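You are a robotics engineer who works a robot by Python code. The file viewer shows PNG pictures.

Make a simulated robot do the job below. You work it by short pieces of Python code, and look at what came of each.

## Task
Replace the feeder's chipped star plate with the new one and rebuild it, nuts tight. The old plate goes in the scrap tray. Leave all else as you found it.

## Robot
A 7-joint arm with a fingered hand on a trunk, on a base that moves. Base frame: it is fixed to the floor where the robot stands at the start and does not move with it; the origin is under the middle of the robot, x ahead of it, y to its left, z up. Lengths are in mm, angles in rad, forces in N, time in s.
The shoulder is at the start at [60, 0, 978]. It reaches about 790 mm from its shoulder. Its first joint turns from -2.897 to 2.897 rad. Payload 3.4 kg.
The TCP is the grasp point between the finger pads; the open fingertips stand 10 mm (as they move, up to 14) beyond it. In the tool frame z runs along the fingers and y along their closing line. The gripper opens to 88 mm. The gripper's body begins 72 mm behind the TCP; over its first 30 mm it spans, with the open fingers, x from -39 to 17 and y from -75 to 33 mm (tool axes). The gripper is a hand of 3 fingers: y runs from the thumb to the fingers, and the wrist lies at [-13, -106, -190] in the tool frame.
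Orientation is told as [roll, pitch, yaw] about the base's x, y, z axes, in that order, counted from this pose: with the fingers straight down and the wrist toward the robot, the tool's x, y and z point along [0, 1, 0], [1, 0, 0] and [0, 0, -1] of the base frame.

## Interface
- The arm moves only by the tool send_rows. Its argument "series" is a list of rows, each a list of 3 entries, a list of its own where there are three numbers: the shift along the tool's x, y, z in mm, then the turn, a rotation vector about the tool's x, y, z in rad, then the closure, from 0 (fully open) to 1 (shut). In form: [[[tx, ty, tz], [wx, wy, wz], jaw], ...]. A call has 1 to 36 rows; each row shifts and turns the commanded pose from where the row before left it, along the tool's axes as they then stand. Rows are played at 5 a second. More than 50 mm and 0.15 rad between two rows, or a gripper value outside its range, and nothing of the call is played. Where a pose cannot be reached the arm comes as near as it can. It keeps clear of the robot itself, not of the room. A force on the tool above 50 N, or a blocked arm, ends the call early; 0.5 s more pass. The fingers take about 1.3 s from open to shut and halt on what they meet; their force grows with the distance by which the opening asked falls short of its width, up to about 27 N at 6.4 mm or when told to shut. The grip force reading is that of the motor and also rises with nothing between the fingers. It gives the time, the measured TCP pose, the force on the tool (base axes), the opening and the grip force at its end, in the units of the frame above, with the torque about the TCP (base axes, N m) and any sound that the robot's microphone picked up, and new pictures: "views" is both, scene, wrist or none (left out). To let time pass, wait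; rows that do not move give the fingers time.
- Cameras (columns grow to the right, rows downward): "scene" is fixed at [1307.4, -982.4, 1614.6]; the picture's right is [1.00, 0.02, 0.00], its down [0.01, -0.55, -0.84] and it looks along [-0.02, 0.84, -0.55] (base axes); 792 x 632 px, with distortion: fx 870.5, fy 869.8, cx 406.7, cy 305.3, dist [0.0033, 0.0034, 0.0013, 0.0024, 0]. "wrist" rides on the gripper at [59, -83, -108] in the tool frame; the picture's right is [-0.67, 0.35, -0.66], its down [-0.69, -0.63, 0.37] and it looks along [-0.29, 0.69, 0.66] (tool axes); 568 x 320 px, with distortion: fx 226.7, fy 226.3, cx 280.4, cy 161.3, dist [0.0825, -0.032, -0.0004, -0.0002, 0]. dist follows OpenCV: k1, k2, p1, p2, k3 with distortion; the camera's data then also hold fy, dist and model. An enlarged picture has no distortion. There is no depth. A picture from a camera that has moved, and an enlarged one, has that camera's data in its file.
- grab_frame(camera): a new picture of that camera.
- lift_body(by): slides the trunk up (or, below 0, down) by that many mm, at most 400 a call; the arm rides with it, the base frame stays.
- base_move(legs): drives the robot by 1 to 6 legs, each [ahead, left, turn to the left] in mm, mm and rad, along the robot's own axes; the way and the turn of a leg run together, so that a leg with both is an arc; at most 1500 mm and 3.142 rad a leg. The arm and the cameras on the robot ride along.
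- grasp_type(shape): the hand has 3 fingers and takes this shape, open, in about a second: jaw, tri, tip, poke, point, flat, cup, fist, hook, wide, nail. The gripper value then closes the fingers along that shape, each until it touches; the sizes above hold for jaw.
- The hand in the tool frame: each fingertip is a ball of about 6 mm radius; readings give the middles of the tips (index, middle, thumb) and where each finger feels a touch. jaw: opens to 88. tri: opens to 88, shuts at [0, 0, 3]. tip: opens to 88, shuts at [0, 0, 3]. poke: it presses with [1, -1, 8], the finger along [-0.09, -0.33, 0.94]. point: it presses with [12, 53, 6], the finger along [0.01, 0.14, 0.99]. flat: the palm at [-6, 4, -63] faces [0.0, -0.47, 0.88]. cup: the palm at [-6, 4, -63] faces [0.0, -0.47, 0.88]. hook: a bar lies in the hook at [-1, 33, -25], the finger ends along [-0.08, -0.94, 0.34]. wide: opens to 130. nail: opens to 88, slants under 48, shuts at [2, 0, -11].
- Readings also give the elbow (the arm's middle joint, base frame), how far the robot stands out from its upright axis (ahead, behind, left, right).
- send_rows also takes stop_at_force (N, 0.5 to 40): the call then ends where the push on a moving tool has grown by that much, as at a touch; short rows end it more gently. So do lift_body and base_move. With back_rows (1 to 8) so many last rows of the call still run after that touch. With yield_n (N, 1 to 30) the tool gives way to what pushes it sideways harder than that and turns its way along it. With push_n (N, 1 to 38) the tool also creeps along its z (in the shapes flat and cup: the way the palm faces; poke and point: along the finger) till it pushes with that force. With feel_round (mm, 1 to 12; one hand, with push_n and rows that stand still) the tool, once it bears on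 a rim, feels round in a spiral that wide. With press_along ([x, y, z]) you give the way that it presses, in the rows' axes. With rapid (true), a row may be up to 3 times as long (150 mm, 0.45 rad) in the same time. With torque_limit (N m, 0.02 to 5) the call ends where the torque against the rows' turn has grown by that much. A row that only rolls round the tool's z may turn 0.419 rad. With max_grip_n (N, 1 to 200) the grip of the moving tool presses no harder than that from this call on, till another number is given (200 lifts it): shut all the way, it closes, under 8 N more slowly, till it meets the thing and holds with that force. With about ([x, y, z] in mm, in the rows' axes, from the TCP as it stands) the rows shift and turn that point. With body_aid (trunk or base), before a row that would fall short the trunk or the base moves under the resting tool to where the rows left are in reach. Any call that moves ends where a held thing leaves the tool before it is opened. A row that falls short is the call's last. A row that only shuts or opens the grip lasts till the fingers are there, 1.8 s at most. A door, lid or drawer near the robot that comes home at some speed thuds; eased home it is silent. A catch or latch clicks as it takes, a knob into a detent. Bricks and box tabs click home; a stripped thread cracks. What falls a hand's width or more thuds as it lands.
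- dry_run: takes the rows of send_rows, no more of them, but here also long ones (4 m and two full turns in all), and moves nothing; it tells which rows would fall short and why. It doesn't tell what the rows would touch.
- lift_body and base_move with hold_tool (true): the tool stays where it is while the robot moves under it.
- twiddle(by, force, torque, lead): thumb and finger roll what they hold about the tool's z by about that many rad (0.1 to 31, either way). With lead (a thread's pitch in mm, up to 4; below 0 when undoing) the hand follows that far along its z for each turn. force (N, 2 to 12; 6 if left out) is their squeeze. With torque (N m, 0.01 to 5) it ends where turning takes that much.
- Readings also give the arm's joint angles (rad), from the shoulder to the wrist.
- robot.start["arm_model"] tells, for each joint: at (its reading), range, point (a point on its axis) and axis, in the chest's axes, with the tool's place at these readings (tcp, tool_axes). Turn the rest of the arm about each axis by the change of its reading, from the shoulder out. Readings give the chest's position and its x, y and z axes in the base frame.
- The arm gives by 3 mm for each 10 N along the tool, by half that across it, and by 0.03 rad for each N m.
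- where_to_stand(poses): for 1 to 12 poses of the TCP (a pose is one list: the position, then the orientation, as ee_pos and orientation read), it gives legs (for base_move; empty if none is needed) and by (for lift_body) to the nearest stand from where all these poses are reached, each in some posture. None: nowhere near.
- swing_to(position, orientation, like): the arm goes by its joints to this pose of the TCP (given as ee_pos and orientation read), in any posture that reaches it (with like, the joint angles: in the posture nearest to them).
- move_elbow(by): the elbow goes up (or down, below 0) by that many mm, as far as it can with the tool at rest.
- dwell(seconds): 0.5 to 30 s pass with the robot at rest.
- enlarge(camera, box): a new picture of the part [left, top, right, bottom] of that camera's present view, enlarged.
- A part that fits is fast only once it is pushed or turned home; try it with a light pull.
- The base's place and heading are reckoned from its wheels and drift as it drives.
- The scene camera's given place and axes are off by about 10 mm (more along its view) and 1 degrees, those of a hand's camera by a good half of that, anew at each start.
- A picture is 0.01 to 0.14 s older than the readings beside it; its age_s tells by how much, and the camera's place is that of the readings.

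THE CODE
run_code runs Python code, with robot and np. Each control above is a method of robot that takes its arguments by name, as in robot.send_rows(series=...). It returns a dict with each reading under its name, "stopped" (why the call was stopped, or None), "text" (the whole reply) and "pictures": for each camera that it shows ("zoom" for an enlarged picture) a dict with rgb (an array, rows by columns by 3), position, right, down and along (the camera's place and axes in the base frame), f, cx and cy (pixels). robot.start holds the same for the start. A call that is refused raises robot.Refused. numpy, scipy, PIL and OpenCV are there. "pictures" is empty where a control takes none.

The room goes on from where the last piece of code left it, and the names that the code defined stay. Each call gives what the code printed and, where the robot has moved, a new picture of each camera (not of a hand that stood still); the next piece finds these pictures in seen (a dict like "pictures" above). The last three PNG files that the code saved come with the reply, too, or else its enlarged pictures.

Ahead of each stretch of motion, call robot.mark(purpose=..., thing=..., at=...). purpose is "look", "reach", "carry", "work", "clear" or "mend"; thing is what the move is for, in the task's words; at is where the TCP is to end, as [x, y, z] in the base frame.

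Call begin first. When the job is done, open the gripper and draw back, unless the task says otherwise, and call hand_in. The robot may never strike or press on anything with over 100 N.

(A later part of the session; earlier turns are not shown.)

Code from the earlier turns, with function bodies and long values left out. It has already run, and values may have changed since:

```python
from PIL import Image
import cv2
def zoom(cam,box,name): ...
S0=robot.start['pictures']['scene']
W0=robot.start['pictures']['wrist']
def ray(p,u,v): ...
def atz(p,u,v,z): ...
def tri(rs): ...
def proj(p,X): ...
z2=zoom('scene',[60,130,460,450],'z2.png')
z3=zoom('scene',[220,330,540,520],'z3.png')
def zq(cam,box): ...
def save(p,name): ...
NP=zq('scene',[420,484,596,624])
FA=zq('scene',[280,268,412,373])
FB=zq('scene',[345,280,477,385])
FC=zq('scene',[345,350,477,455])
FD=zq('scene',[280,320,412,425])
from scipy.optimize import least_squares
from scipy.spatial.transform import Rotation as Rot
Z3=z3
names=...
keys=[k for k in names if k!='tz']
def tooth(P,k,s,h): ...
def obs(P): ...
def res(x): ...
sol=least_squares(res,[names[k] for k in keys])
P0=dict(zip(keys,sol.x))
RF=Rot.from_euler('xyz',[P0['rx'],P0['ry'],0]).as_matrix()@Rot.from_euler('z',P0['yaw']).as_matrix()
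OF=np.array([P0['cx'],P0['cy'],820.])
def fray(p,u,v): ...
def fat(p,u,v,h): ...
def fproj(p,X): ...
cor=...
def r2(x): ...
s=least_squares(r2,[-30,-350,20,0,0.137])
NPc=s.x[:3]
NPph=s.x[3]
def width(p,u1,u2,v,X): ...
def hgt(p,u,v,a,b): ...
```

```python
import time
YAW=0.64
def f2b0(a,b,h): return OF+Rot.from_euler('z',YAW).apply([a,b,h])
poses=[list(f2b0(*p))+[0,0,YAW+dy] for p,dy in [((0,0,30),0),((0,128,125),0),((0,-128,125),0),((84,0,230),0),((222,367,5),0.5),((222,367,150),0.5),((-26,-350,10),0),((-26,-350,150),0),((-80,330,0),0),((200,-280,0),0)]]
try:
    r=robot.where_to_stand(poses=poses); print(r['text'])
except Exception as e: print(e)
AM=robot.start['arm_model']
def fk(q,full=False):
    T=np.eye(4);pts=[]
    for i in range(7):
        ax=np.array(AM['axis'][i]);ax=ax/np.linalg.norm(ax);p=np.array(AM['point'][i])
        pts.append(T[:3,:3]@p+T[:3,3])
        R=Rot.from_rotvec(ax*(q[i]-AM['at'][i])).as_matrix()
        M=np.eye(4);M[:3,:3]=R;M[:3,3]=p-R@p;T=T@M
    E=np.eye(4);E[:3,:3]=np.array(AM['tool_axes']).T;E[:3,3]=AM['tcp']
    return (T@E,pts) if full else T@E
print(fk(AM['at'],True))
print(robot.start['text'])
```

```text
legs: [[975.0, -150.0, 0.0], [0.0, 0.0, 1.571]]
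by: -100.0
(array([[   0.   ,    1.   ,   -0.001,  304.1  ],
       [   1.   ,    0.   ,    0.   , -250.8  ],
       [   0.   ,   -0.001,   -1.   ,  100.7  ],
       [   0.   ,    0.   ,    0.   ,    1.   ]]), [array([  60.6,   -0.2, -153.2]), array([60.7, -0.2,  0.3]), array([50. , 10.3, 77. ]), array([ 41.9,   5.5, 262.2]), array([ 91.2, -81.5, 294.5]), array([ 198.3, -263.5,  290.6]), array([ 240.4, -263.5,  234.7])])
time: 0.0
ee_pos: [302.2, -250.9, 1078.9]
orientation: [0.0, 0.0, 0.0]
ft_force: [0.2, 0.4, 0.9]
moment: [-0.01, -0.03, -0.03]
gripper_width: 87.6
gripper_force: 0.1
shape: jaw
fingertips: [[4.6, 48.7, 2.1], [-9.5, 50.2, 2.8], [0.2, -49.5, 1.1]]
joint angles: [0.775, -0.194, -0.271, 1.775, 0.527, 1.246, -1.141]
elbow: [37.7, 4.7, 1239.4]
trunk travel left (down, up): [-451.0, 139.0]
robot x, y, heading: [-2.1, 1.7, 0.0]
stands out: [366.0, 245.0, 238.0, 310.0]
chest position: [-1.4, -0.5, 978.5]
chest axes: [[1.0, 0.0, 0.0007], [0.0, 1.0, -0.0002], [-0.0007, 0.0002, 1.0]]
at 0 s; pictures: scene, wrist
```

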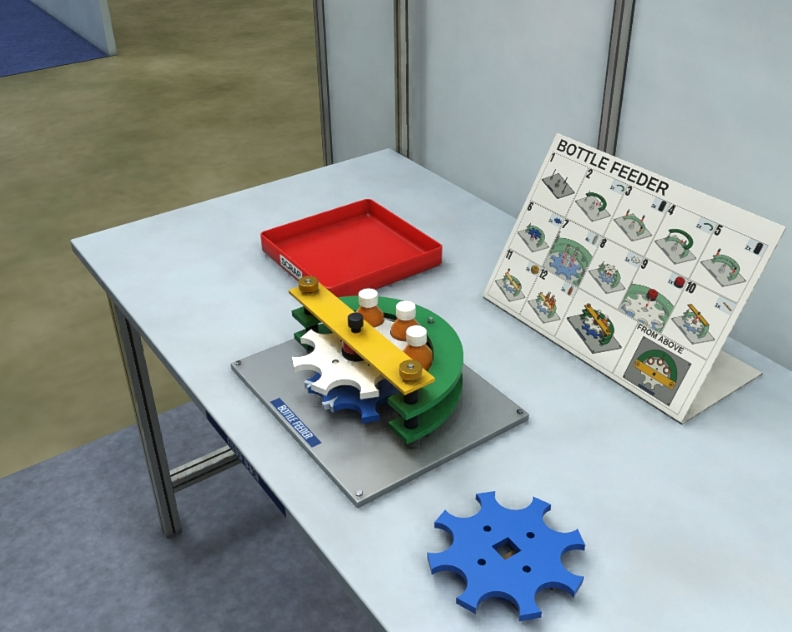

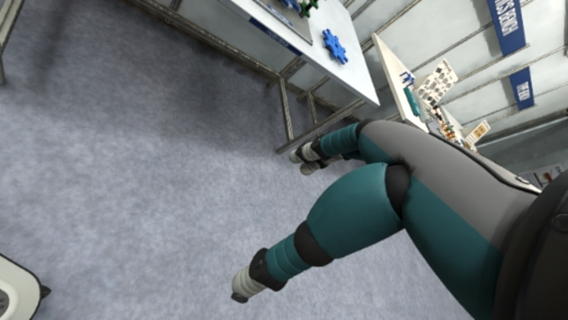

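```python
R0=np.array([[0,1,0],[1,0,0],[0,0,-1.]]).T
def Rrpy(o): return Rot.from_euler('xyz',o).as_matrix()@R0
def rpyR(R): return Rot.from_matrix(R@R0.T).as_euler('xyz')
LO,HI=np.array(AM['range']).T
def ik(p,R,q0):
    def f(q):
        T=fk(q); return np.concatenate([T[:3,3]-p,200*Rot.from_matrix(T[:3,:3]@R.T).as_rotvec(),0.05*(q-q0)])
    s=least_squares(f,np.clip(q0,LO+1e-3,HI-1e-3),bounds=(LO,HI)); return s.x,np.linalg.norm(s.fun[:6])
q=np.array(AM['at'])
for q4 in (0.035,0.2,0.4,0.6):
    qq=q.copy();qq[3]=q4;_,pts=fk(qq,True);print(q4,np.linalg.norm(pts[5]-pts[1]))
for (ra,rb,zc) in [(-430,70,978),(-430,70,1050),(-400,50,1000)]:
    print(ra,rb,zc)
    for p,dy in [((0,0,30),0),((0,0,30),.785),((0,0,30),-.785),((0,0,30),1.57),((0,0,30),-1.57),((0,128,125),0),((0,-128,125),0),((84,0,260),0),((222,367,5),0.45),((222,367,150),0.45),((-26,-350,10),-0.785),((-26,-350,10),0),((-80,330,0),0),((150,-280,0),-.5)]:
        P=np.array([p[0]-ra,p[1]-rb,820+p[2]-zc]); 
        q0=np.array([-np.arctan2(P[1],P[0]),0.5,0,1.5,0,1.2,0])
        qq,e=ik(P,Rrpy([0,0,dy]),q0); print('  ',p,dy,qq.round(2),round(e,1))
```

```text
0.035 572.0707028092078
0.2 574.9723020128137
0.4 573.2853381485586
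0.6 565.9139394905562
-430 70 978
   (0, 0, 30) 0 [ 0.24  0.   -0.07  2.37  0.89  0.23 -1.12] 0.0
   (0, 0, 30) 0.785 [ 0.55  0.21  0.08  2.1   0.88  0.81 -1.87] 0.0
   (0, 0, 30) -0.785 [ 0.05  0.03  0.03  2.33 -1.03  0.51  1.63] 0.0
   (0, 0, 30) 1.57 [ 0.81  0.51  0.47  1.73  0.4   1.23 -2.13] 0.0
   (0, 0, 30) -1.57 [-0.27  0.28 -0.19  2.02 -0.7   1.04  2.09] 0.0
   (0, 128, 125) 0 [-0.06 -0.24  0.1   2.26 -0.16  0.49  0.28] 0.0
   (0, -128, 125) 0 [ 0.58  0.03 -0.09  1.99  0.63  0.7  -1.08] 0.0
   (84, 0, 260) 0 [ 0.2   0.05 -0.04  1.53  0.18  0.94 -0.29] 0.0
   (222, 367, 5) 0.45 [-0.44  1.1   0.    0.75 -0.    0.65 -0.  ] 0.0
   (222, 367, 150) 0.45 [-0.44  1.13  0.07  0.24 -0.07  1.11  0.01] 6.6
   (-26, -350, 10) -0.785 [ 1.07  0.58  0.16  1.64  0.06  0.29 -0.23] 0.0
   (-26, -350, 10) 0 [ 1.42  0.84  0.54  1.31  0.25  0.76 -1.25] 0.0
   (-80, 330, 0) 0 [-1.    0.19 -0.07  2.26 -1.11  0.56  1.87] 0.0
   (150, -280, 0) -0.5 [ 0.69  0.91  0.09  1.1   0.04  0.49 -0.19] 0.0
-430 70 1050
   (0, 0, 30) 0 [ 0.9   0.29  0.61  2.39 -0.44 -0.12  0.09] 0.0
   (0, 0, 30) 0.785 [ 1.47  0.81  1.13  2.13 -0.21  0.43 -1.16] 0.0
   (0, 0, 30) -0.785 [ 0.02  0.27  0.    2.36 -1.52  0.43  2.17] 0.0
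   (0, 0, 30) 1.57 [ 1.02  0.78  0.74  1.75  0.12  1.03 -2.02] 0.0
   (0, 0, 30) -1.57 [-1.03  0.81 -1.08  2.05  0.08  0.71  1.61] 0.0
   (0, 128, 125) 0 [-0.01 -0.09  0.16  2.38 -0.39  0.23  0.52] 0.0
   (0, -128, 125) 0 [ 0.74  0.15  0.07  2.09  0.83  0.52 -1.34] 0.0
   (84, 0, 260) 0 [ 0.2   0.05 -0.03  1.76  0.22  0.72 -0.35] 0.0
   (222, 367, 5) 0.45 [-0.44  1.23  0.    0.75 -0.    0.52 -0.  ] 0.0
   (222, 367, 150) 0.45 [-0.44  1.06  0.    0.59 -0.    0.85 -0.  ] 0.0
   (-26, -350, 10) -0.785 [ 1.09  0.74  0.19  1.65 -0.04  0.13 -0.16] 0.0
   (-26, -350, 10) 0 [ 1.47  1.02  0.64  1.32  0.1   0.63 -1.25] 0.0
   (-80, 330, 0) 0 [-1.9   0.76 -1.02  2.25  0.42  0.12  0.72] 0.0
   (150, -280, 0) -0.5 [ 0.7   1.05  0.12  1.09  0.01  0.36 -0.19] 0.0
-400 50 1000
   (0, 0, 30) 0 [ 0.09 -0.05 -0.17  2.52  1.3   0.15 -1.51] 0.0
   (0, 0, 30) 0.785 [ 0.46  0.16  0.    2.27  0.99  0.75 -2.  ] 0.0
   (0, 0, 30) -0.785 [ 0.03  0.    0.09  2.46 -1.17  0.51  1.86] 0.0
   (0, 0, 30) 1.57 [ 0.76  0.43  0.39  1.92  0.48  1.13 -2.23] 0.0
   (0, 0, 30) -1.57 [-0.3   0.24 -0.14  2.16 -0.73  1.01  2.22] 0.0
   (0, 128, 125) 0 [-0.04 -0.31  0.21  2.39 -0.22  0.43  0.43] 0.0
   (0, -128, 125) 0 [ 0.47 -0.07 -0.21  2.17  0.68  0.62 -1.16] 0.0
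   (84, 0, 260) 0 [ 0.12 -0.09 -0.07  1.75  0.14  0.85 -0.25] 0.0
   (222, 367, 5) 0.45 [-0.52  1.02 -0.04  0.96 -0.01  0.52  0.07] 0.0
   (222, 367, 150) 0.45 [-0.51  0.91 -0.02  0.68 -0.02  0.9   0.06] 0.0
   (-26, -350, 10) -0.785 [ 1.19  0.53  0.26  1.82  0.02  0.17 -0.24] 0.0
   (-26, -350, 10) 0 [ 1.58  0.8   0.66  1.52  0.2   0.65 -1.3 ] 0.0
   (-80, 330, 0) 0 [-1.16  0.26 -0.12  2.26 -1.14  0.58  2.03] 0.0
   (150, -280, 0) -0.5 [ 0.73  0.8   0.13  1.37  0.02  0.33 -0.19] 0.0
at 0 s; pictures: none, as the robot has not moved
```

```python
tgt=f2b0(-450,80,0)[:2]-np.array([-2.1,1.7]); th=0.64
M=np.array([[np.sin(th)/th,-(1-np.cos(th))/th],[(1-np.cos(th))/th,np.sin(th)/th]])
leg=np.linalg.solve(M,tgt); print(tgt,leg)
endp=np.array([*tgt,1079])+Rot.from_euler('z',th).apply([302,-251,0])
robot.mark(purpose='reach',thing='feeder',at=[float(x) for x in endp])
r=robot.base_move(legs=[[float(leg[0]),float(leg[1]),th]])
print(r['text']); LAST=r
```

```text
[ 812.702 -205.713] [ 718.943 -458.708]
time: 4.6
ee_pos: [1209.9, -263.4, 1078.3]
orientation: [0.002, -0.002, 0.596]
ft_force: [-0.6, -0.3, 0.3]
moment: [0.03, 0.03, 0.01]
gripper_width: 87.7
gripper_force: 0.1
shape: jaw
fingertips: [[4.6, 48.7, 2.1], [-9.5, 50.2, 2.8], [0.2, -49.5, 1.1]]
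joint angles: [0.775, -0.194, -0.271, 1.777, 0.529, 1.244, -1.143]
elbow: [851.9, -198.7, 1240.6]
trunk travel left (down, up): [-451.0, 139.0]
robot x, y, heading: [820.0, -225.6, 0.599]
stands out: [366.0, 277.0, 276.0, 309.0]
chest position: [819.4, -225.7, 977.1]
chest axes: [[0.8267, 0.5626, 0.001], [-0.5626, 0.8267, -0.0003], [-0.001, -0.0003, 1.0]]
at 5 s; pictures: scene, wrist
```

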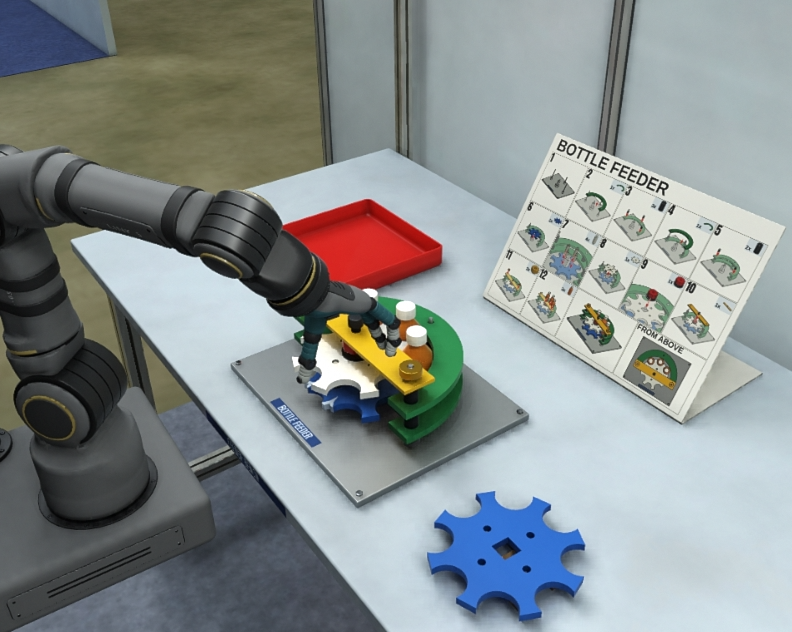

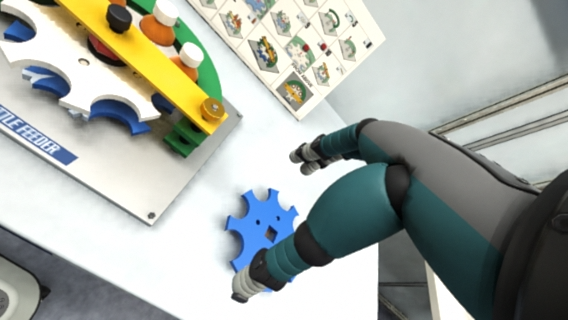

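```python
H0=zq('scene',[270,260,420,400])
Wa=zq('wrist',[0,0,250,230])
Wb=zq('wrist',[210,120,380,310])
save(H0,'a.png');save(Wa,'b.png');save(Wb,'c.png')
for p in (H0,Wa,Wb,seen['wrist']): print({a:b for a,b in p.items() if a!='rgb'})
print({k:v for k,v in LAST.items() if k not in('text','pictures')})
```

```text
{'position': array([1307.4, -982.4, 1614.6]), 'right': array([1.  , 0.02, 0.  ]), 'down': array([ 0.011, -0.545, -0.838]), 'along': array([-0.017,  0.838, -0.545]), 'f': 3925.8, 'cx': 674.5, 'cy': 204.8, 'age_s': 0.052}
{'position': array([1110.6, -262.2, 1185.1]), 'right': array([ 0.664, -0.357,  0.657]), 'down': array([-0.134, -0.921, -0.366]), 'along': array([ 0.736,  0.155, -0.659]), 'f': 322.1, 'cx': 396.3, 'cy': 222.0, 'age_s': 0.049}
{'position': array([1110.6, -262.2, 1185.1]), 'right': array([ 0.664, -0.357,  0.657]), 'down': array([-0.134, -0.921, -0.366]), 'along': array([ 0.736,  0.155, -0.659]), 'f': 388.6, 'cx': 259.6, 'cy': 70.6, 'age_s': 0.049}
{'position': array([1110.6, -262.2, 1185.1]), 'right': array([ 0.664, -0.357,  0.657]), 'down': array([-0.134, -0.921, -0.366]), 'along': array([ 0.736,  0.155, -0.659]), 'f': 226.7, 'cx': 280.4, 'cy': 161.3, 'fy': 226.3, 'dist': array([ 0.083, -0.032, -0.   , -0.   ,  0.   ]), 'model': 'radial', 'age_s': 0.049}
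{'stopped': None, 'time': 4.6, 'ee_pos': [1209.9, -263.4, 1078.3], 'orientation': [0.002, -0.002, 0.596], 'ft_force': [-0.6, -0.3, 0.3], 'moment': [0.03, 0.03, 0.01], 'gripper_width': 87.7, 'gripper_force': 0.1, 'shape': 'jaw', 'fingertips': [[4.6, 48.7, 2.1], [-9.5, 50.2, 2.8], [0.2, -49.5, 1.1]], 'joint angles': [0.775, -0.194, -0.271, 1.777, 0.529, 1.244, -1.143], 'elbow': [851.9, -198.7, 1240.6], 'trunk travel left (down, up)': [-451.0, 139.0], 'robot x, y, heading': [820.0, -225.6, 0.599], 'stands out': [366.0, 277.0, 276.0, 309.0], 'chest position': [819.4, -225.7, 977.1], 'chest axes': [[0.8267, 0.5626, 0.001], [-0.5626, 0.8267, -0.0003], [-0.001, -0.0003, 1.0]]}
at 5 s; pictures: a.png, b.png, c.png
```

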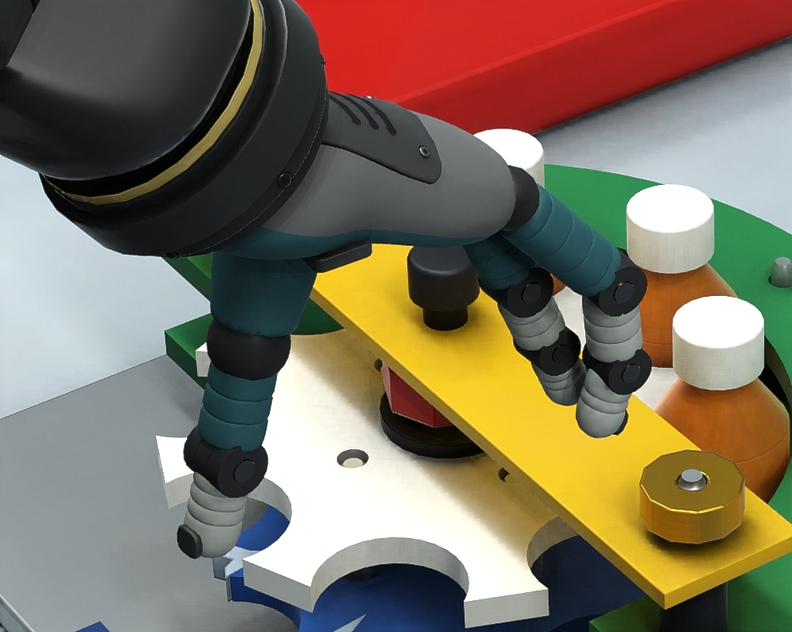

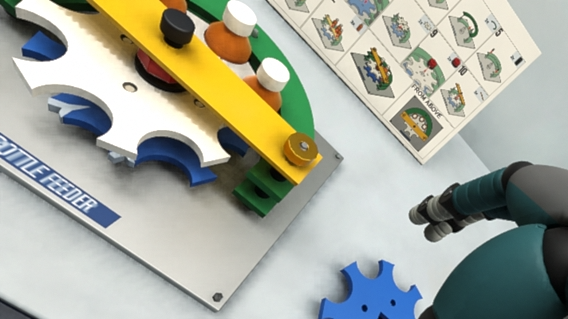

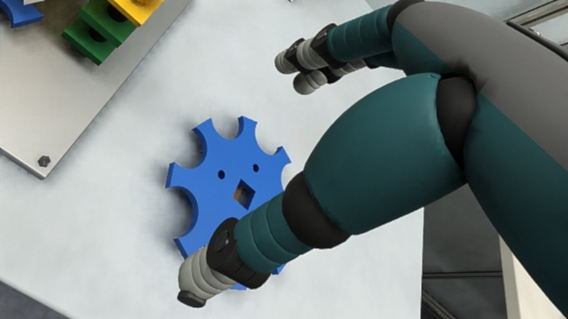

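```python
Wa=zq('wrist',[0,0,190,107])
Wb=zq('wrist',[100,80,290,240])
Wc=zq('wrist',[200,120,350,310])
def up(p,k=2):
    return cv2.resize(p['rgb'],None,fx=k,fy=k,interpolation=cv2.INTER_CUBIC)
save(up(Wa),'a.png');save(up(Wb),'b.png');save(up(Wc),'c.png')
ST0=LAST
```

```text
at 5 s; pictures: a.png, b.png, c.png
```

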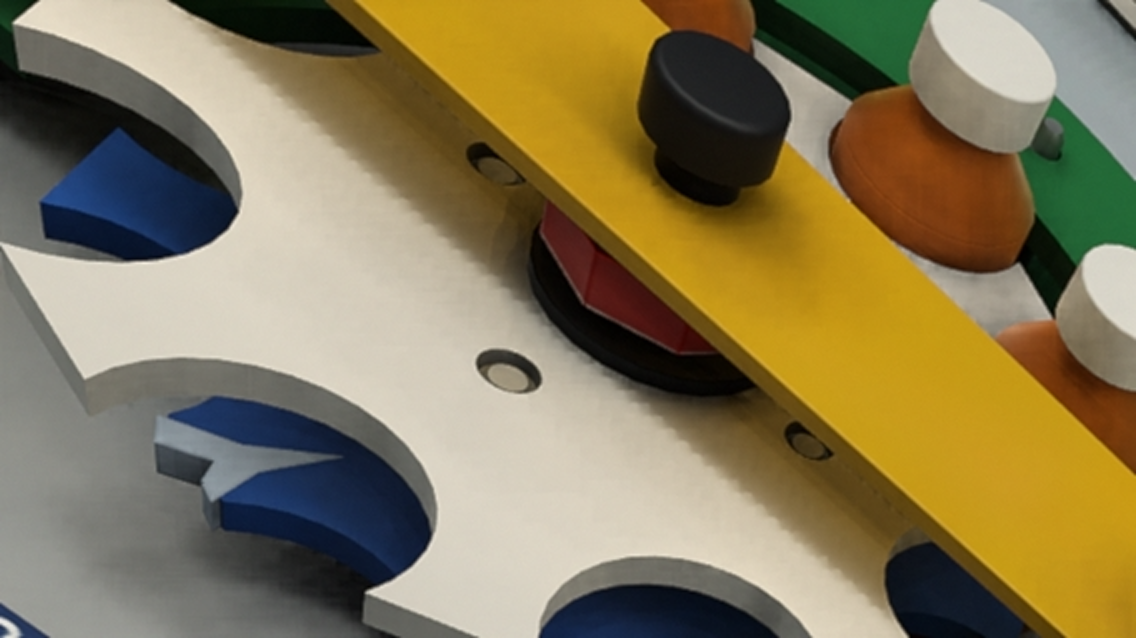

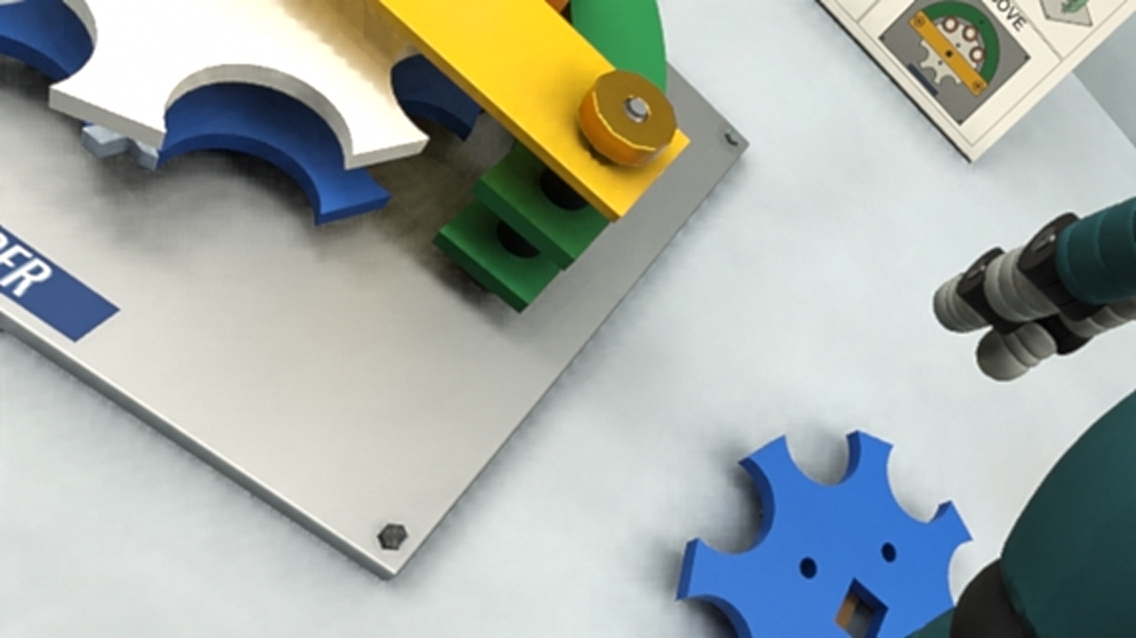

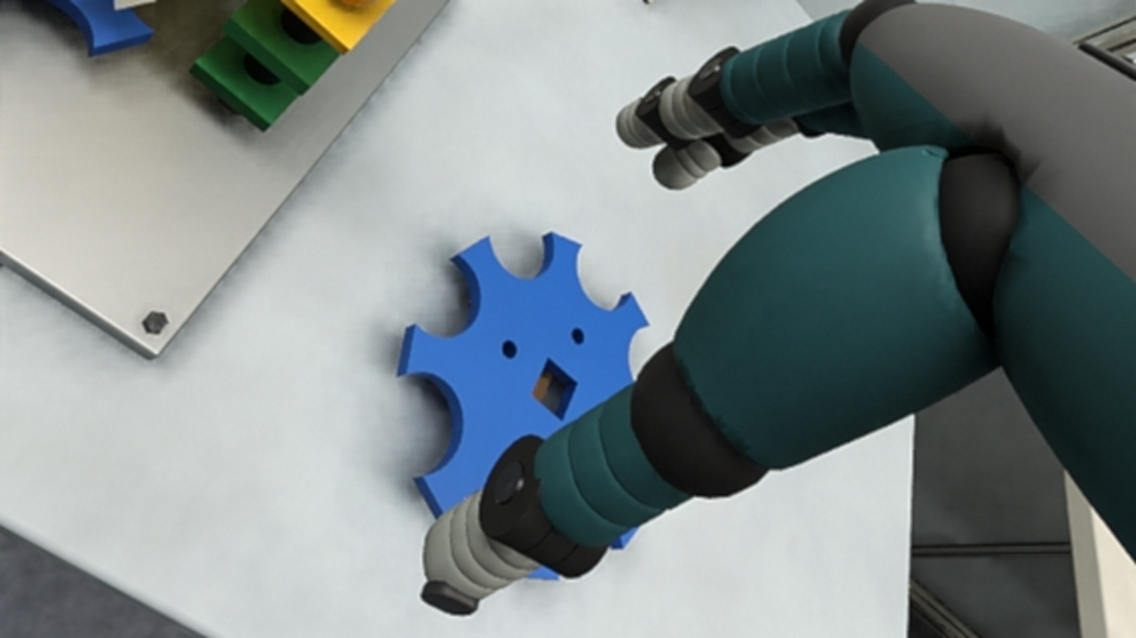

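```python
def Tm(R,p):
    T=np.eye(4);T[:3,:3]=R;T[:3,3]=p;return T
def T6(x): return Tm(Rot.from_rotvec(x[3:6]).as_matrix(),x[:3])
def camT(p):
    R=np.stack([p['right'],p['down'],p['along']],1); U,_,V=np.linalg.svd(R); return Tm(U@V,p['position'])
def toolT(r): return Tm(Rrpy(r['orientation']),r['ee_pos'])
inv=np.linalg.inv
def ap(T,X): return np.asarray(X,float)@T[:3,:3].T+T[:3,3]
def withT(p,T):
    q=dict(p);q['position']=T[:3,3];q['right']=T[:3,0];q['down']=T[:3,1];q['along']=T[:3,2];return q
print(inv(toolT(robot.start))@camT(W0)); print(inv(toolT(ST0))@camT(Wa))
TC_nom=inv(toolT(robot.start))@camT(W0)
TFS=inv(Tm(RF,OF))@camT(S0)   # scene camera in (unscaled) feeder frame
def h2(u,v): return ((u+.5)/2-.5,(v+.5)/2-.5)
P=P0
def nt(k,s):
    an=NPph+np.pi/8+k*np.pi/4+s*0.1365; return NPc+[90.84*np.cos(an),90.84*np.sin(an),0]
def nh(k):
    an=NPph+k*np.pi/2; return NPc+[35.63*np.cos(an),35.63*np.sin(an),0]
hw,hbl=P['hw'],P['hbl']
OW=[(Wa,14,22,tooth(P,2,1,hw)),(Wa,2,244,tooth(P,3,-1,hw)),(Wa,85,380,tooth(P,3,1,hw)),(Wa,365,592,tooth(P,4,-1,hw)),
(Wa,119,128,tooth(P,2,-1,hbl)),(Wa,40,203,tooth(P,2,1,hbl)),(Wa,509,370,[-35.63,0,hw]),(Wa,496,163,[0,35.63,hw]),(Wa,808,441,[0,-35.63,hw]),
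(Wb,50,91,tooth(P,4,-1,hw)),(Wb,165,133,tooth(P,4,1,hw)),(Wb,346,157,tooth(P,5,-1,hw)),(Wb,429,139,tooth(P,5,1,hw)),(Wb,314,213,tooth(P,5,-1,hbl)),(Wb,390,197,tooth(P,5,1,hbl)),
(Wb,621,216,[-P['brw'],-P['brl'],P['hb']]),(Wb,690,141,[P['brw'],-P['brl'],P['hb']]),(Wb,638,106,[0,-P['bp'],P['hp']]),(Wb,748,145,[P['ab'],-P['bw'],0]),(Wb,392,573,[P['af'],-P['bw'],0]),
(Wb,479,179,[P['agi'],-P['gi'],P['hg2']]),(Wb,437,232,[P['agi'],-P['gi'],P['hg1']]),
(Wb,697,539,nt(2,-1)),(Wb,684,597,nt(2,1)),(Wb,786,435,nt(1,-1)),(Wb,745,460,nt(1,1)),(Wb,893,446,nt(0,-1)),(Wb,858,431,nt(0,1)),(Wb,971,539,nt(-1,-1)),(Wb,952,501,nt(-1,1)),(Wb,808,567,nh(1)),(Wb,888,552,nh(0))]
OW=[(p,*h2(u,v),np.array(X,float)) for p,u,v,X in OW]
ft=np.array(ST0['fingertips'])
OWT=[(Wc,*h2(640,124),ft[0]),(Wc,*h2(677,165),ft[1]),(Wc,*h2(456,563),ft[2])]
OST=[(H0,561,382,ft[0],toolT(ST0)),(H0,601,411,ft[1],toolT(ST0)),(H0,212,532,ft[2],toolT(ST0))]
TRF0=Tm(Rot.from_euler('z',.64).as_matrix(),OF)
def unpack(x):
    return TRF0@T6(x[:6]),1+x[6],T6(x[7:13])
def rb(x,verbose=False):
    TRF,s,D=unpack(x);out=[]
    a=[(proj(withT(p,camT(p)@D),ap(TRF,X*s))[0]-[u,v])/0.7 for p,u,v,X in OW]
    b=[(proj(withT(p,TC_nom@D),X)[0]-[u,v])/2 for p,u,v,X in OWT]
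    Ts=TFS.copy();Ts[:3,3]*=s
    c=[(proj(withT(p,TRF@Ts),ap(T,X))[0]-[u,v])/3 for p,u,v,X,T in OST]
    pri=np.r_[x[3:5]/0.003,x[6]/0.02,x[7:10]/5,x[10:13]/0.01]
    if verbose: print(np.array(a).round(1).tolist(),np.array(b).round(1).tolist(),np.array(c).round(1).tolist(),sep='\n')
    return np.r_[np.ravel(a),np.ravel(b),np.ravel(c),pri]
sb=least_squares(rb,np.zeros(13),x_scale=[1,1,1,.01,.01,.01,.01,1,1,1,.01,.01,.01]);rb(sb.x,True)
print(sb.x.round(4).tolist(),np.sqrt(np.diag(inv(sb.jac.T@sb.jac))).round(4).tolist())
TRF,SC,DW=unpack(sb.x);print(TRF)
```

```text
[[  -0.67    -0.685   -0.285   59.3  ]
 [   0.347   -0.629    0.695  -80.7  ]
 [  -0.656    0.367    0.66  -107.4  ]
 [   0.       0.       0.       1.   ]]
[[  -0.667   -0.688   -0.286   56.948]
 [   0.35    -0.629    0.695  -81.292]
 [  -0.658    0.363    0.66  -106.849]
 [   0.       0.       0.       1.   ]]
[[-0.1, 1.9], [-1.9, -0.9], [-0.6, -0.5], [-0.7, 0.2], [0.2, -0.1], [-0.2, -0.8], [-0.5, 1.5], [1.1, 1.4], [0.7, 0.3], [-0.2, -2.9], [-0.6, -0.4], [4.5, -1.6], [-0.8, -0.2], [4.3, 0.5], [0.8, -1.0], [-1.6, 0.7], [-1.8, 0.6], [-0.6, 0.5], [-0.1, -0.4], [0.6, 1.2], [-0.1, -1.0], [1.1, -0.9], [-0.1, -0.9], [1.4, 0.1], [-1.6, -0.3], [1.7, -2.1], [0.0, -0.2], [-1.1, -0.5], [1.2, 1.5], [-1.2, -0.0], [-0.9, 1.1], [-0.4, 0.8]]
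[[-1.3, 1.5], [-1.1, 0.6], [0.9, -0.3]]
[[1.3, -0.4], [0.3, -0.3], [-1.3, -0.8]]
[-27.4264, -4.8734, 14.5677, 0.0005, 0.0016, -0.006, -0.0072, -2.3076, -2.0084, -4.436, -0.0055, 0.0037, 0.0018] [1.6239, 1.832, 1.8942, 0.0029, 0.0027, 0.0061, 0.0064, 0.6459, 0.8873, 0.9743, 0.0046, 0.0036, 0.0046]
[[   0.806   -0.592    0.002 1200.233]
 [   0.592    0.806    0.001  -19.731]
 [  -0.002    0.       1.     834.568]
 [   0.       0.       0.       1.   ]]
at 5 s; pictures: none, as the robot has not moved
```

```python
from scipy.spatial.transform import Slerp
def Ry(yaw,lean=0,pitch=0):  # tool orientation in the feeder frame; lean about tool y, pitch about tool x
    return Rot.from_euler('z',yaw).as_matrix()@R0@Rot.from_rotvec([0,lean,0]).as_matrix()@Rot.from_rotvec([pitch,0,0]).as_matrix()
class St: pass
G=St(); G.c=0.0; G.log=[]
# feeder frame taken as level in the robot frame
yawF=np.arctan2(TRF[1,0],TRF[0,0]); TF=Tm(Rot.from_euler('z',yawF).as_matrix(),TRF[:3,3])
Tc=camT(Wa)@inv(TC_nom)
G.cmd=inv(TF)@Tm(Rrpy([0,0,0.5972]),(np.array(ST0['ee_pos'])+Tc[:3,3])/2)
def W(p,yaw=None,c=None,v=40,r=0,R=None): return dict(p=np.array(p,float),R=(Ry(yaw) if yaw is not None else R),c=c,v=v,r=r)
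def plan(wps,acc=11,wmax=0.13):
    Ps=[G.cmd[:3,3].copy()];Rs=[G.cmd[:3,:3].copy()];Cs=[G.c];Vs=[0];Bs=[0]
    for w in wps:
        Ps.append(w['p']);Rs.append(w['R'] if w['R'] is not None else Rs[-1]);Cs.append(w['c'] if w['c'] is not None else Cs[-1]);Vs.append(w['v']);Bs.append(w['r'])
    n=len(Ps)-1;Ps=np.array(Ps);Ls=np.linalg.norm(np.diff(Ps,axis=0),axis=1)
    U=np.linspace(0,n,n*400+1); pos=np.stack([np.interp(U,np.arange(n+1),Ps[:,k]) for k in range(3)],1)
    for i in range(1,n):
        if Bs[i]>0 and Ls[i-1]>1e-6 and Ls[i]>1e-6:
            f0=min(Bs[i]/Ls[i-1],.5 if Bs[i-1]>0 else 1);f1=min(Bs[i]/Ls[i],.5 if (i<n-1 and Bs[i+1]>0) else 1)
            A=Ps[i]+(Ps[i-1]-Ps[i])*f0;B=Ps[i]+(Ps[i+1]-Ps[i])*f1
            m=(U>=i-f0)&(U<=i+f1);t=np.where(U[m]<i,.5*(U[m]-i+f0)/f0,.5+.5*(U[m]-i)/f1)[:,None]
            pos[m]=(1-t)**2*A+2*t*(1-t)*Ps[i]+t*t*B
    sl=Slerp(np.arange(n+1),Rot.from_matrix(np.array(Rs)));rot=sl(U);cl=np.interp(U,np.arange(n+1),Cs)
    dp=np.linalg.norm(np.diff(pos,axis=0),axis=1);da=(rot[:-1].inv()*rot[1:]).magnitude();dc=np.abs(np.diff(cl))
    ds=np.maximum.reduce([dp,da*300,dc*100])+1e-9
    vseg=np.array(Vs)[np.minimum(np.floor((U[:-1]+U[1:])/2).astype(int)+1,n)]
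    vl=np.minimum.reduce([vseg*ds/(dp+1e-12),wmax*ds/(da+1e-12),0.16*ds/(dc+1e-12),np.full(len(ds),48.)])
    v=np.r_[0,np.minimum(vl[:-1],vl[1:]),0]
    for i in range(len(ds)): v[i+1]=min(v[i+1],np.sqrt(v[i]**2+2*acc*ds[i]))
    for i in range(len(ds)-1,-1,-1): v[i]=min(v[i],np.sqrt(v[i+1]**2+2*acc*ds[i]))
    t=np.r_[0,np.cumsum(2*ds/(v[:-1]+v[1:]+1e-12))];N=max(1,int(np.ceil(t[-1]-1e-6)))
    uu=np.interp(np.linspace(0,t[-1],N+1)[1:],t,U);uu=np.clip(uu,0,n)
    return [(Tm(sl(u).as_matrix(),[np.interp(u,U,pos[:,k]) for k in range(3)]),float(np.interp(u,U,cl))) for u in uu]
def rows_of(seq):
    T=G.cmd;rows=[]
    for Tn,c in seq:
        D=inv(T)@Tn;rows.append([[float(x) for x in D[:3,3]],[float(x) for x in Rot.from_matrix(D[:3,:3]).as_rotvec()],float(np.clip(c,0,1))]);T=Tn
    return rows
def pose_str(T):
    return str(T[:3,3].round(1))+' rpy '+str(rpyR(T[:3,:3]).round(3))
def report(r,full=False):
    global LAST;LAST=r
    T=inv(TF)@toolT(r);G.log.append((G.cmd.copy(),T,r['joint angles'],r['chest position'],r['stopped']))
    print('t',r['time'],'| cmd',pose_str(G.cmd),'| read',pose_str(T),'| F',(TF[:3,:3].T@r['ft_force']).round(1),'M',(TF[:3,:3].T@r['moment']).round(2),'| w',r['gripper_width'],'gf',r['gripper_force'],'| stop',r['stopped'])
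    skip=('time','ee_pos','orientation','ft_force','moment','gripper_width','gripper_force','shape','elbow','robot x','stands out','chest')
    print('   ',' ; '.join(l for l in r['text'].split('\n') if full or not l.startswith(skip)))
def send(seq,**kw):
    for i in range(0,len(seq),36):
        part=seq[i:i+36];r=robot.send_rows(series=rows_of(part),**kw)
        G.c=part[-1][1]
        if r['stopped']:
            G.planned=part[-1][0].copy();G.cmd=inv(TF)@toolT(r);report(r);return r
        G.cmd=part[-1][0].copy()
    report(r);return r
def go(wps,hold=0,acc=11,**kw):
    seq=plan(wps,acc=acc);seq+= [seq[-1]]*hold
    return send(seq,**kw)
def grip(c,n=1,**kw): return send([(G.cmd.copy(),c)]*n,**kw)
def mark(purpose,thing,p): robot.mark(purpose=purpose,thing=thing,at=[float(x) for x in ap(TF,p)])
def dry(wps):
    seq=plan(wps);print(len(seq),robot.dry_run(series=rows_of(seq[:36]))['text'])
def tcp_for(p,yaw,off):  # TCP place so that the tool-frame point off lies at p
    return np.array(p,float)-Ry(yaw)@np.array(off,float)
print(pose_str(G.cmd))
BOT={k:np.array([84.04*np.cos(k*np.pi/4),84.04*np.sin(k*np.pi/4),120.85])*SC for k in(-1,0,1)}
pg=tcp_for(BOT[-1]+[0,0,-9],-0.6,[-2,0.5,3])
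wps=[W(pg+[0,0,45],-0.6,c=0.5)]
dry(wps)
mark('reach','bottle',pg)
r=go(wps)
```

```text
[-137.  -203.3  243.5] rpy [ 0.     0.    -0.037]
11 every row is in reach
fingertips at the last pose, as now bent (base frame): [[1332.0, -21.0, 992.0], [1334.0, -35.0, 991.0], [1233.0, -30.0, 993.0]]
t 7.3 | cmd [ 59.7 -57.1 159. ] rpy [ 0.   0.  -0.6] | read [ 62.3 -54.3 159.8] rpy [ 0.003  0.001 -0.603] | F [-0.1 -0.5 -0.3] M [-0.02  0.01  0.04] | w 43.2 gf 0.1 | stop None
    fingertips: [[5.1, 27.9, 3.1], [-9.5, 27.9, 2.9], [-0.3, -29.0, 2.3]] ; joint angles: [0.696, 0.002, 0.548, 1.855, -0.375, 0.716, 0.63] ; joints allow a turn about the tool's z of: [1.745, -2.443] ; trunk travel left (down, up): [-451.0, 139.0]
at 7 s; pictures: scene, wrist
```

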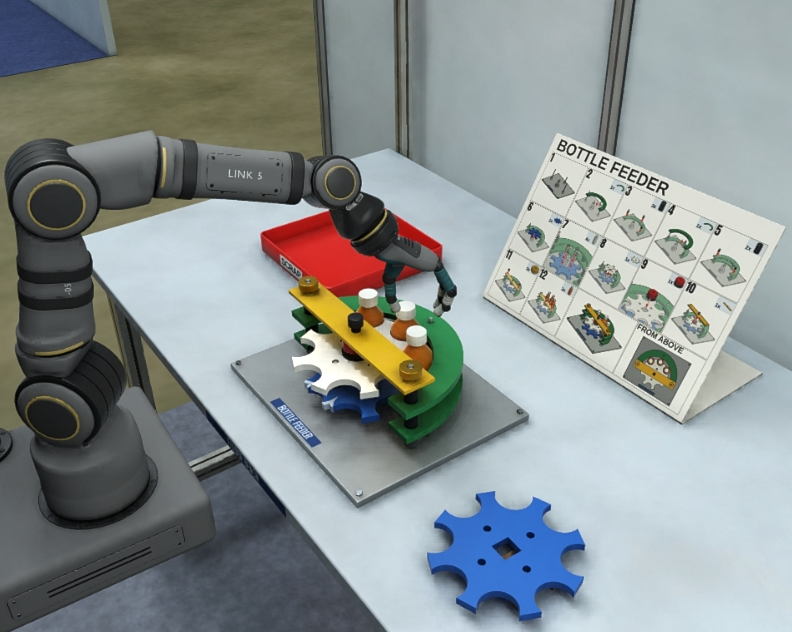

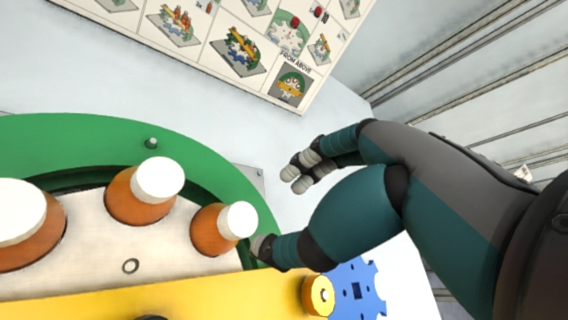

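```python
ST1=LAST;CMD1=G.cmd.copy()
H1=zq('scene',[350,230,482,335]);W1a=zq('wrist',[90,130,290,320]);W1b=zq('wrist',[230,140,400,320]);W1=seen['wrist']
def sceneF(p):  # scene camera in the (true mm) feeder frame
    Ts=TFS.copy();Ts[:3,3]*=SC;return withT(p,Ts)
def wristF(p,T=None):
    return withT(p,(G.cmd if T is None else T)@TC_nom@DW)
def draw(p,curves=(),balls=(),k=1,col=(255,0,255)):
    im=np.ascontiguousarray(cv2.resize(p['rgb'],None,fx=k,fy=k,interpolation=cv2.INTER_CUBIC))
    for C in curves:
        C=np.atleast_2d(C);C=C[(C-p['position'])@p['along']>5]
        if len(C)==0: continue
        for u,v in (proj(p,C)+.5)*k-.5:
            if abs(u)<5000 and abs(v)<5000: cv2.circle(im,(int(round(u*16)),int(round(v*16))),12,col,-1,cv2.LINE_AA,4)
    for X,rad in balls:
        u,v=(proj(p,X)[0]+.5)*k-.5;d=(np.array(X)-p['position'])@p['along']
        cv2.circle(im,(int(u*16),int(v*16)),int(rad*p['f']*k/d*16),(255,0,0),1,cv2.LINE_AA,4)
    return im
def circ(c,r,n=60,a0=0,a1=2*np.pi,R=np.eye(3)):
    t=np.linspace(a0,a1,n,endpoint=False);return np.array(c)+np.stack([r*np.cos(t),r*np.sin(t),0*t],1)@R.T
def line(A,B,n=20): return np.linspace(np.array(A,float),np.array(B,float),n+2)[1:-1]
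def star(n=14):
    out=[]
    for k in range(8):
        c=84.04*np.array([np.cos(k*np.pi/4),np.sin(k*np.pi/4),0]);an=k*np.pi/4+np.pi/8
        A=90.84*np.array([np.cos(an-.1365),np.sin(an-.1365),0]);B=90.84*np.array([np.cos(an+.1365),np.sin(an+.1365),0])
        rr=np.linalg.norm(A-c);a0=np.arctan2(*(A-c)[1::-1])-k*np.pi/4;a0=a0%(2*np.pi)
        t=np.linspace(a0,2*np.pi-a0,n+2)[1:-1]+k*np.pi/4
        out.append(c+rr*np.stack([np.cos(t),np.sin(t),0*t],1));out.append(line(A,B,5))
    return out,rr
print('pocket r',star()[1])
def guide_curves(h=P['hg2']):
    return [circ([0,0,h],107.35,80,-1.76,1.76),circ([0,0,h],np.hypot(P['go'],P['ag']),110,-1.71,1.71)]
def bridge_curves():
    c=[[-P['brw'],P['brl'],P['hb']],[-P['brw'],-P['brl'],P['hb']],[P['brw'],-P['brl'],P['hb']],[P['brw'],P['brl'],P['hb']]]
    return [line(c[i],c[(i+1)%4],50 if i%2==0 else 10) for i in range(4)]
def base_curves():
    c=[[P['af'],P['bw'],0],[P['af'],-P['bw'],0],[P['ab'],-P['bw'],0],[P['ab'],P['bw'],0]]
    return [line(c[i],c[(i+1)%4],50) for i in range(4)]
def newplate_curves(): return [ap(Tm(Rot.from_euler('z',NPph).as_matrix(),NPc),c) for c in star()[0]]
cur=[c*SC for c in guide_curves()+bridge_curves()+base_curves()+newplate_curves()+[c+[0,0,hw] for c in star()[0]]+[circ([35.63,0,hw],5,16)]]+[circ(b,13.7,30) for b in BOT.values()]
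tips=[(ap(G.cmd,t),6) for t in LAST['fingertips']]
save(draw(sceneF(H1),cur,tips),'a.png');save(draw(wristF(W1a),cur,tips,2),'b.png');save(draw(wristF(W1b),cur,tips,2),'c.png')
```

```text
pocket r 23.336624917156723
at 7 s; pictures: a.png, b.png, c.png
```

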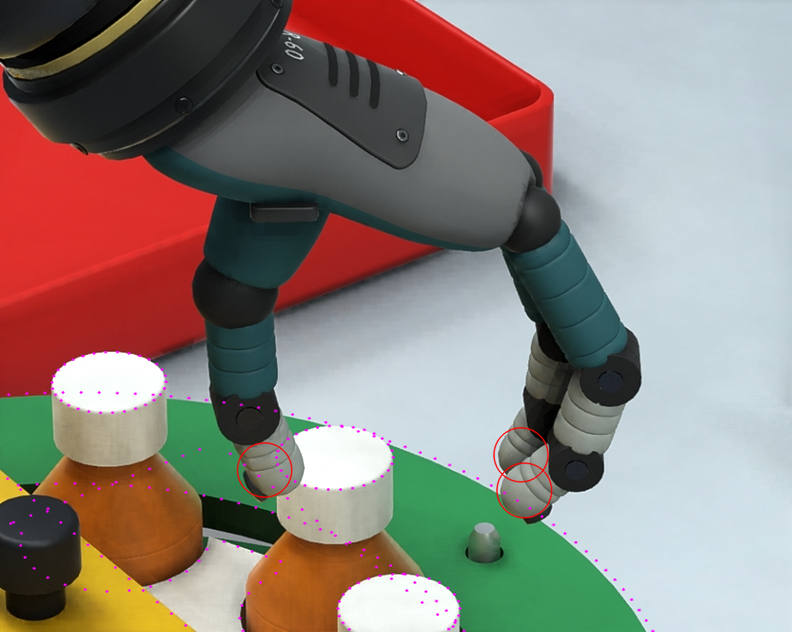

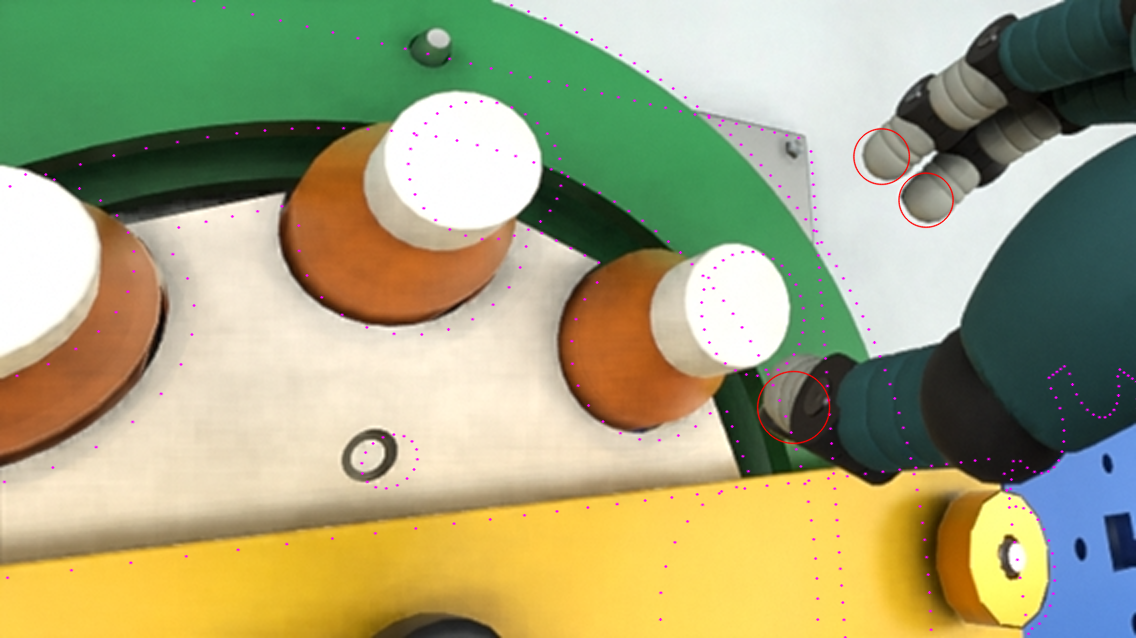

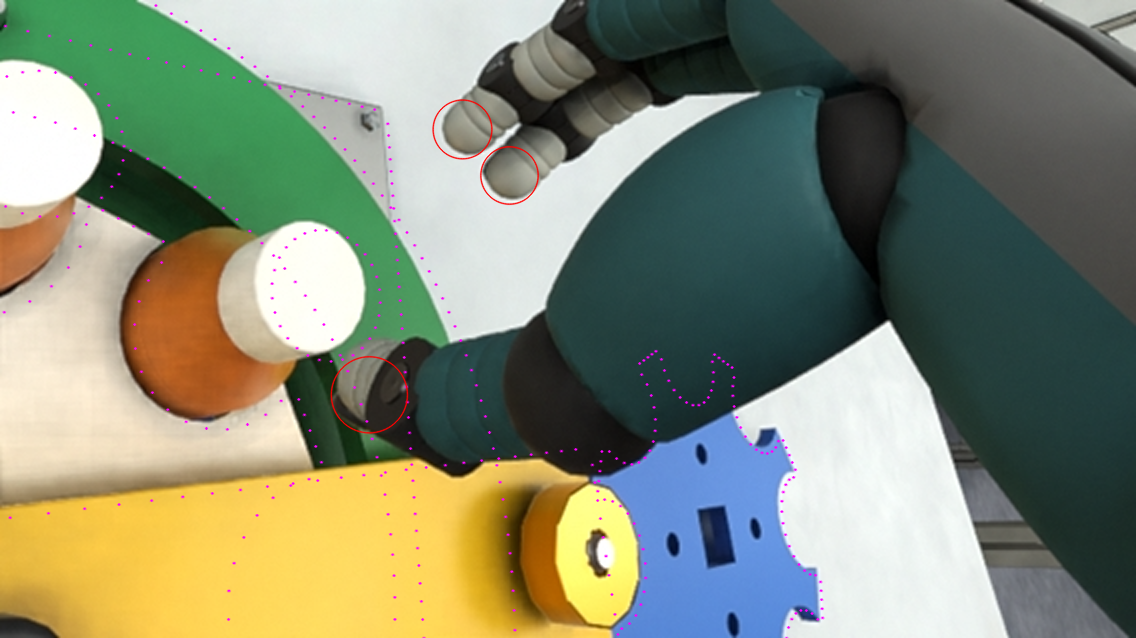

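```python
from scipy.ndimage import map_coordinates,gaussian_filter
def edge_match(p,curves,rng=6,minG=6,sig=0.8):
    """p posed camera; returns model points, image normals, matched pixels, strength"""
    im=gaussian_filter(p['rgb'].astype(float),(sig,sig,0));Hh,Ww=im.shape[:2];out=[]
    ts=np.arange(-rng,rng+.01,.25)
    for ci,C in enumerate(curves):
        ok=(C-p['position'])@p['along']>10
        uv=proj(p,C);tg=np.gradient(uv,axis=0);tg/=np.linalg.norm(tg,axis=1)[:,None]+1e-9;nr=np.stack([-tg[:,1],tg[:,0]],1)
        for j in range(len(C)):
            u,v=uv[j]
            if not ok[j] or not(rng+2<u<Ww-rng-3 and rng+2<v<Hh-rng-3): continue
            g=0
            for o in(-1.5,0,1.5):
                Q=uv[j]+ts[:,None]*nr[j]+o*tg[j]
                g=g+np.stack([map_coordinates(im[...,k],[Q[:,1],Q[:,0]],order=1) for k in range(3)],1)/3
            d=np.linalg.norm(g[4:]-g[:-4],axis=1);tt=ts[2:-2];w=d*np.exp(-.5*(tt/rng)**2)
            i=np.argmax(w)
            while 0<i<len(d)-1 and max(d[i-1],d[i+1])>d[i]: i+=1 if d[i+1]>d[i-1] else -1
            if d[i]<minG or i<2 or i>len(d)-3: continue
            ww=np.clip(d[i-2:i+3]-.8*d[i],0,None);t=(ww*tt[i-2:i+3]).sum()/ww.sum()
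            out.append((ci,j,nr[j],uv[j]+t*nr[j],d[i]))
    return out
def pnp(obs,T0):  # obs (pic,u,v,X true mm); returns camera pose
    f=lambda x:np.concatenate([proj(withT(p,T0@T6(x)),X)[0]-[u,v] for p,u,v,X in obs])
    s=least_squares(f,np.zeros(6),x_scale=[1,1,1,.005,.005,.005],loss='soft_l1');return T0@T6(s.x),f(s.x).reshape(-1,2)
OW1=[(W1a,370,454,[35.63,0,hw]),(W1a,438,39,[P['bp'],0,P['hrp']]),(W1a,806,135,[P['ab'],-P['bw'],0]),(W1a,1016,556,[0,-P['bp'],P['hp']]),
(W1a,285,192,tooth(P,0,-1,hw)),(W1a,518,222,tooth(P,-1,1,hw)),(W1a,599,261,tooth(P,-1,-1,hw)),(W1a,463,161,[84.04,0,120.85]),(W1a,741,306,[59.4,-59.4,120.85]),
(W1b,701,454,nh(0)),(W1b,673,544,nh(1)),(W1b,756,528,nh(3)),(W1b,733,624,nh(2)),(W1b,383,107,[P['ab'],-P['bw'],0]),(W1b,605,552,[0,-P['bp'],P['hp']])]
OW1=[(p,*h2(u,v),np.array(X,float)) for p,u,v,X in OW1]
def readT(r,pic):
    A=inv(TF)@toolT(r);B=inv(TF)@camT(pic)@inv(TCn);return A,B
TCn=TC_nom.copy();TCn[:3,3]=[58.7,-82.5,-107.7]
CMD0=inv(TF)@Tm(Rrpy([0,0,0.5972]),(np.array(ST0['ee_pos'])+Tc[:3,3])/2)
f0=np.array(ST0['fingertips']);f1=np.array(ST1['fingertips'])
VIEWS=[dict(cmd=CMD0,read=readT(ST0,Wa),w=[o for i,o in enumerate(OW) if i not in(11,13)],wt=OWT,st=[o[:4] for o in OST]),
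 dict(cmd=CMD1,read=readT(ST1,W1a),w=OW1,wt=[(W1b,*h2(467,129),f1[0]),(W1b,*h2(511,172),f1[1])],st=[(H1,522,452,f1[0]),(H1,523,492,f1[1]),(H1,277,470,f1[2])])]
def d6(A,B): return np.r_[A[:3,3]-B[:3,3],Rot.from_matrix(A[:3,:3]@B[:3,:3].T).as_rotvec()]
def bundle(verbose=True):
    global SC,TCW,NM
    n=len(VIEWS)
    def un(x): return 1+x[0],TC_nom@T6(x[1:7]),T6(x[7:13]),T6(x[13:19]),[V['cmd']@T6(x[19+6*i:25+6*i]) for i,V in enumerate(VIEWS)]
    def f(x,vb=False):
        s,C,Mm,N,Ts=un(x);out=[x[:1]/.02,x[1:4]/5,x[4:7]/.01,x[10:12]/.003,x[16:18]/.003]
        S=TFS.copy();S[:3,3]*=s
        for V,T in zip(VIEWS,Ts):
            a=[(proj(withT(p,T@C),X*s)[0]-[u,v])/1.0 for p,u,v,X in V['w']]
            b=[(proj(withT(p,C),X)[0]-[u,v])/(0.5*p['f']/150) for p,u,v,X in V['wt']]
            c=[(proj(withT(p,S),ap(T,X))[0]-[u,v])/3 for p,u,v,X in V['st']]
            e=[d6(T,N@Rr)/[1.3,1.3,1.3,.0025,.0025,.0025] for Rr in V['read']]
            g=d6(T,Mm@V['cmd'])/[.8,.8,.8,.005,.005,.005] if V.get('usecmd',True) else np.zeros(6)
            if vb: print(' w',np.abs(a).max().round(1) if a else None,'wt',np.round(b,1).tolist(),'st',np.round(c,1).tolist(),'\n   true-cmd',d6(T,V['cmd']).round(3).tolist())
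            out+=[np.ravel(a),np.ravel(b),np.ravel(c),np.ravel(e),g]
        return np.concatenate(out)
    xs=np.r_[.01,np.tile([1,1,1,.01,.01,.01],3+n)]
    s=least_squares(f,np.zeros(19+6*n),x_scale=xs,loss='soft_l1',f_scale=2);f(s.x,verbose)
    sd=np.sqrt(np.diag(inv(s.jac.T@s.jac)))
    SC,TCW,Mm,NM,Ts=un(s.x);print('scale',SC,sd[0],'cam',s.x[1:7].round(4),sd[1:7].round(4));print('M',s.x[7:13].round(4),'N',s.x[13:19].round(4),'last sd',sd[-6:].round(4))
    return Ts
Ts=bundle()
```

```text
w 2.0 wt [[-0.8, 1.7], [-0.5, 0.5], [1.4, -1.3]] st [[0.8, 0.2], [-0.3, 0.2], [-1.3, -0.9]] 
   true-cmd [-2.488, -2.204, 3.751, -0.001, -0.003, -0.005]
 w 3.4 wt [[-0.7, -0.7], [0.3, 0.6]] st [[-0.0, 0.9], [0.5, -0.6], [-3.4, -0.5]] 
   true-cmd [-0.96, -3.344, 3.691, 0.003, -0.001, -0.009]
scale 1.0022223096922223 0.0031879398031596008 cam [-2.276 -1.326 -3.941 -0.004 -0.    -0.003] [0.504 0.616 0.633 0.003 0.003 0.003]
M [-0.608 -3.006  3.788  0.    -0.001 -0.007] N [-2.722 -4.861  3.417 -0.001 -0.001 -0.006] last sd [0.347 0.414 0.656 0.003 0.003 0.004]
at 7 s; pictures: none, as the robot has not moved
```

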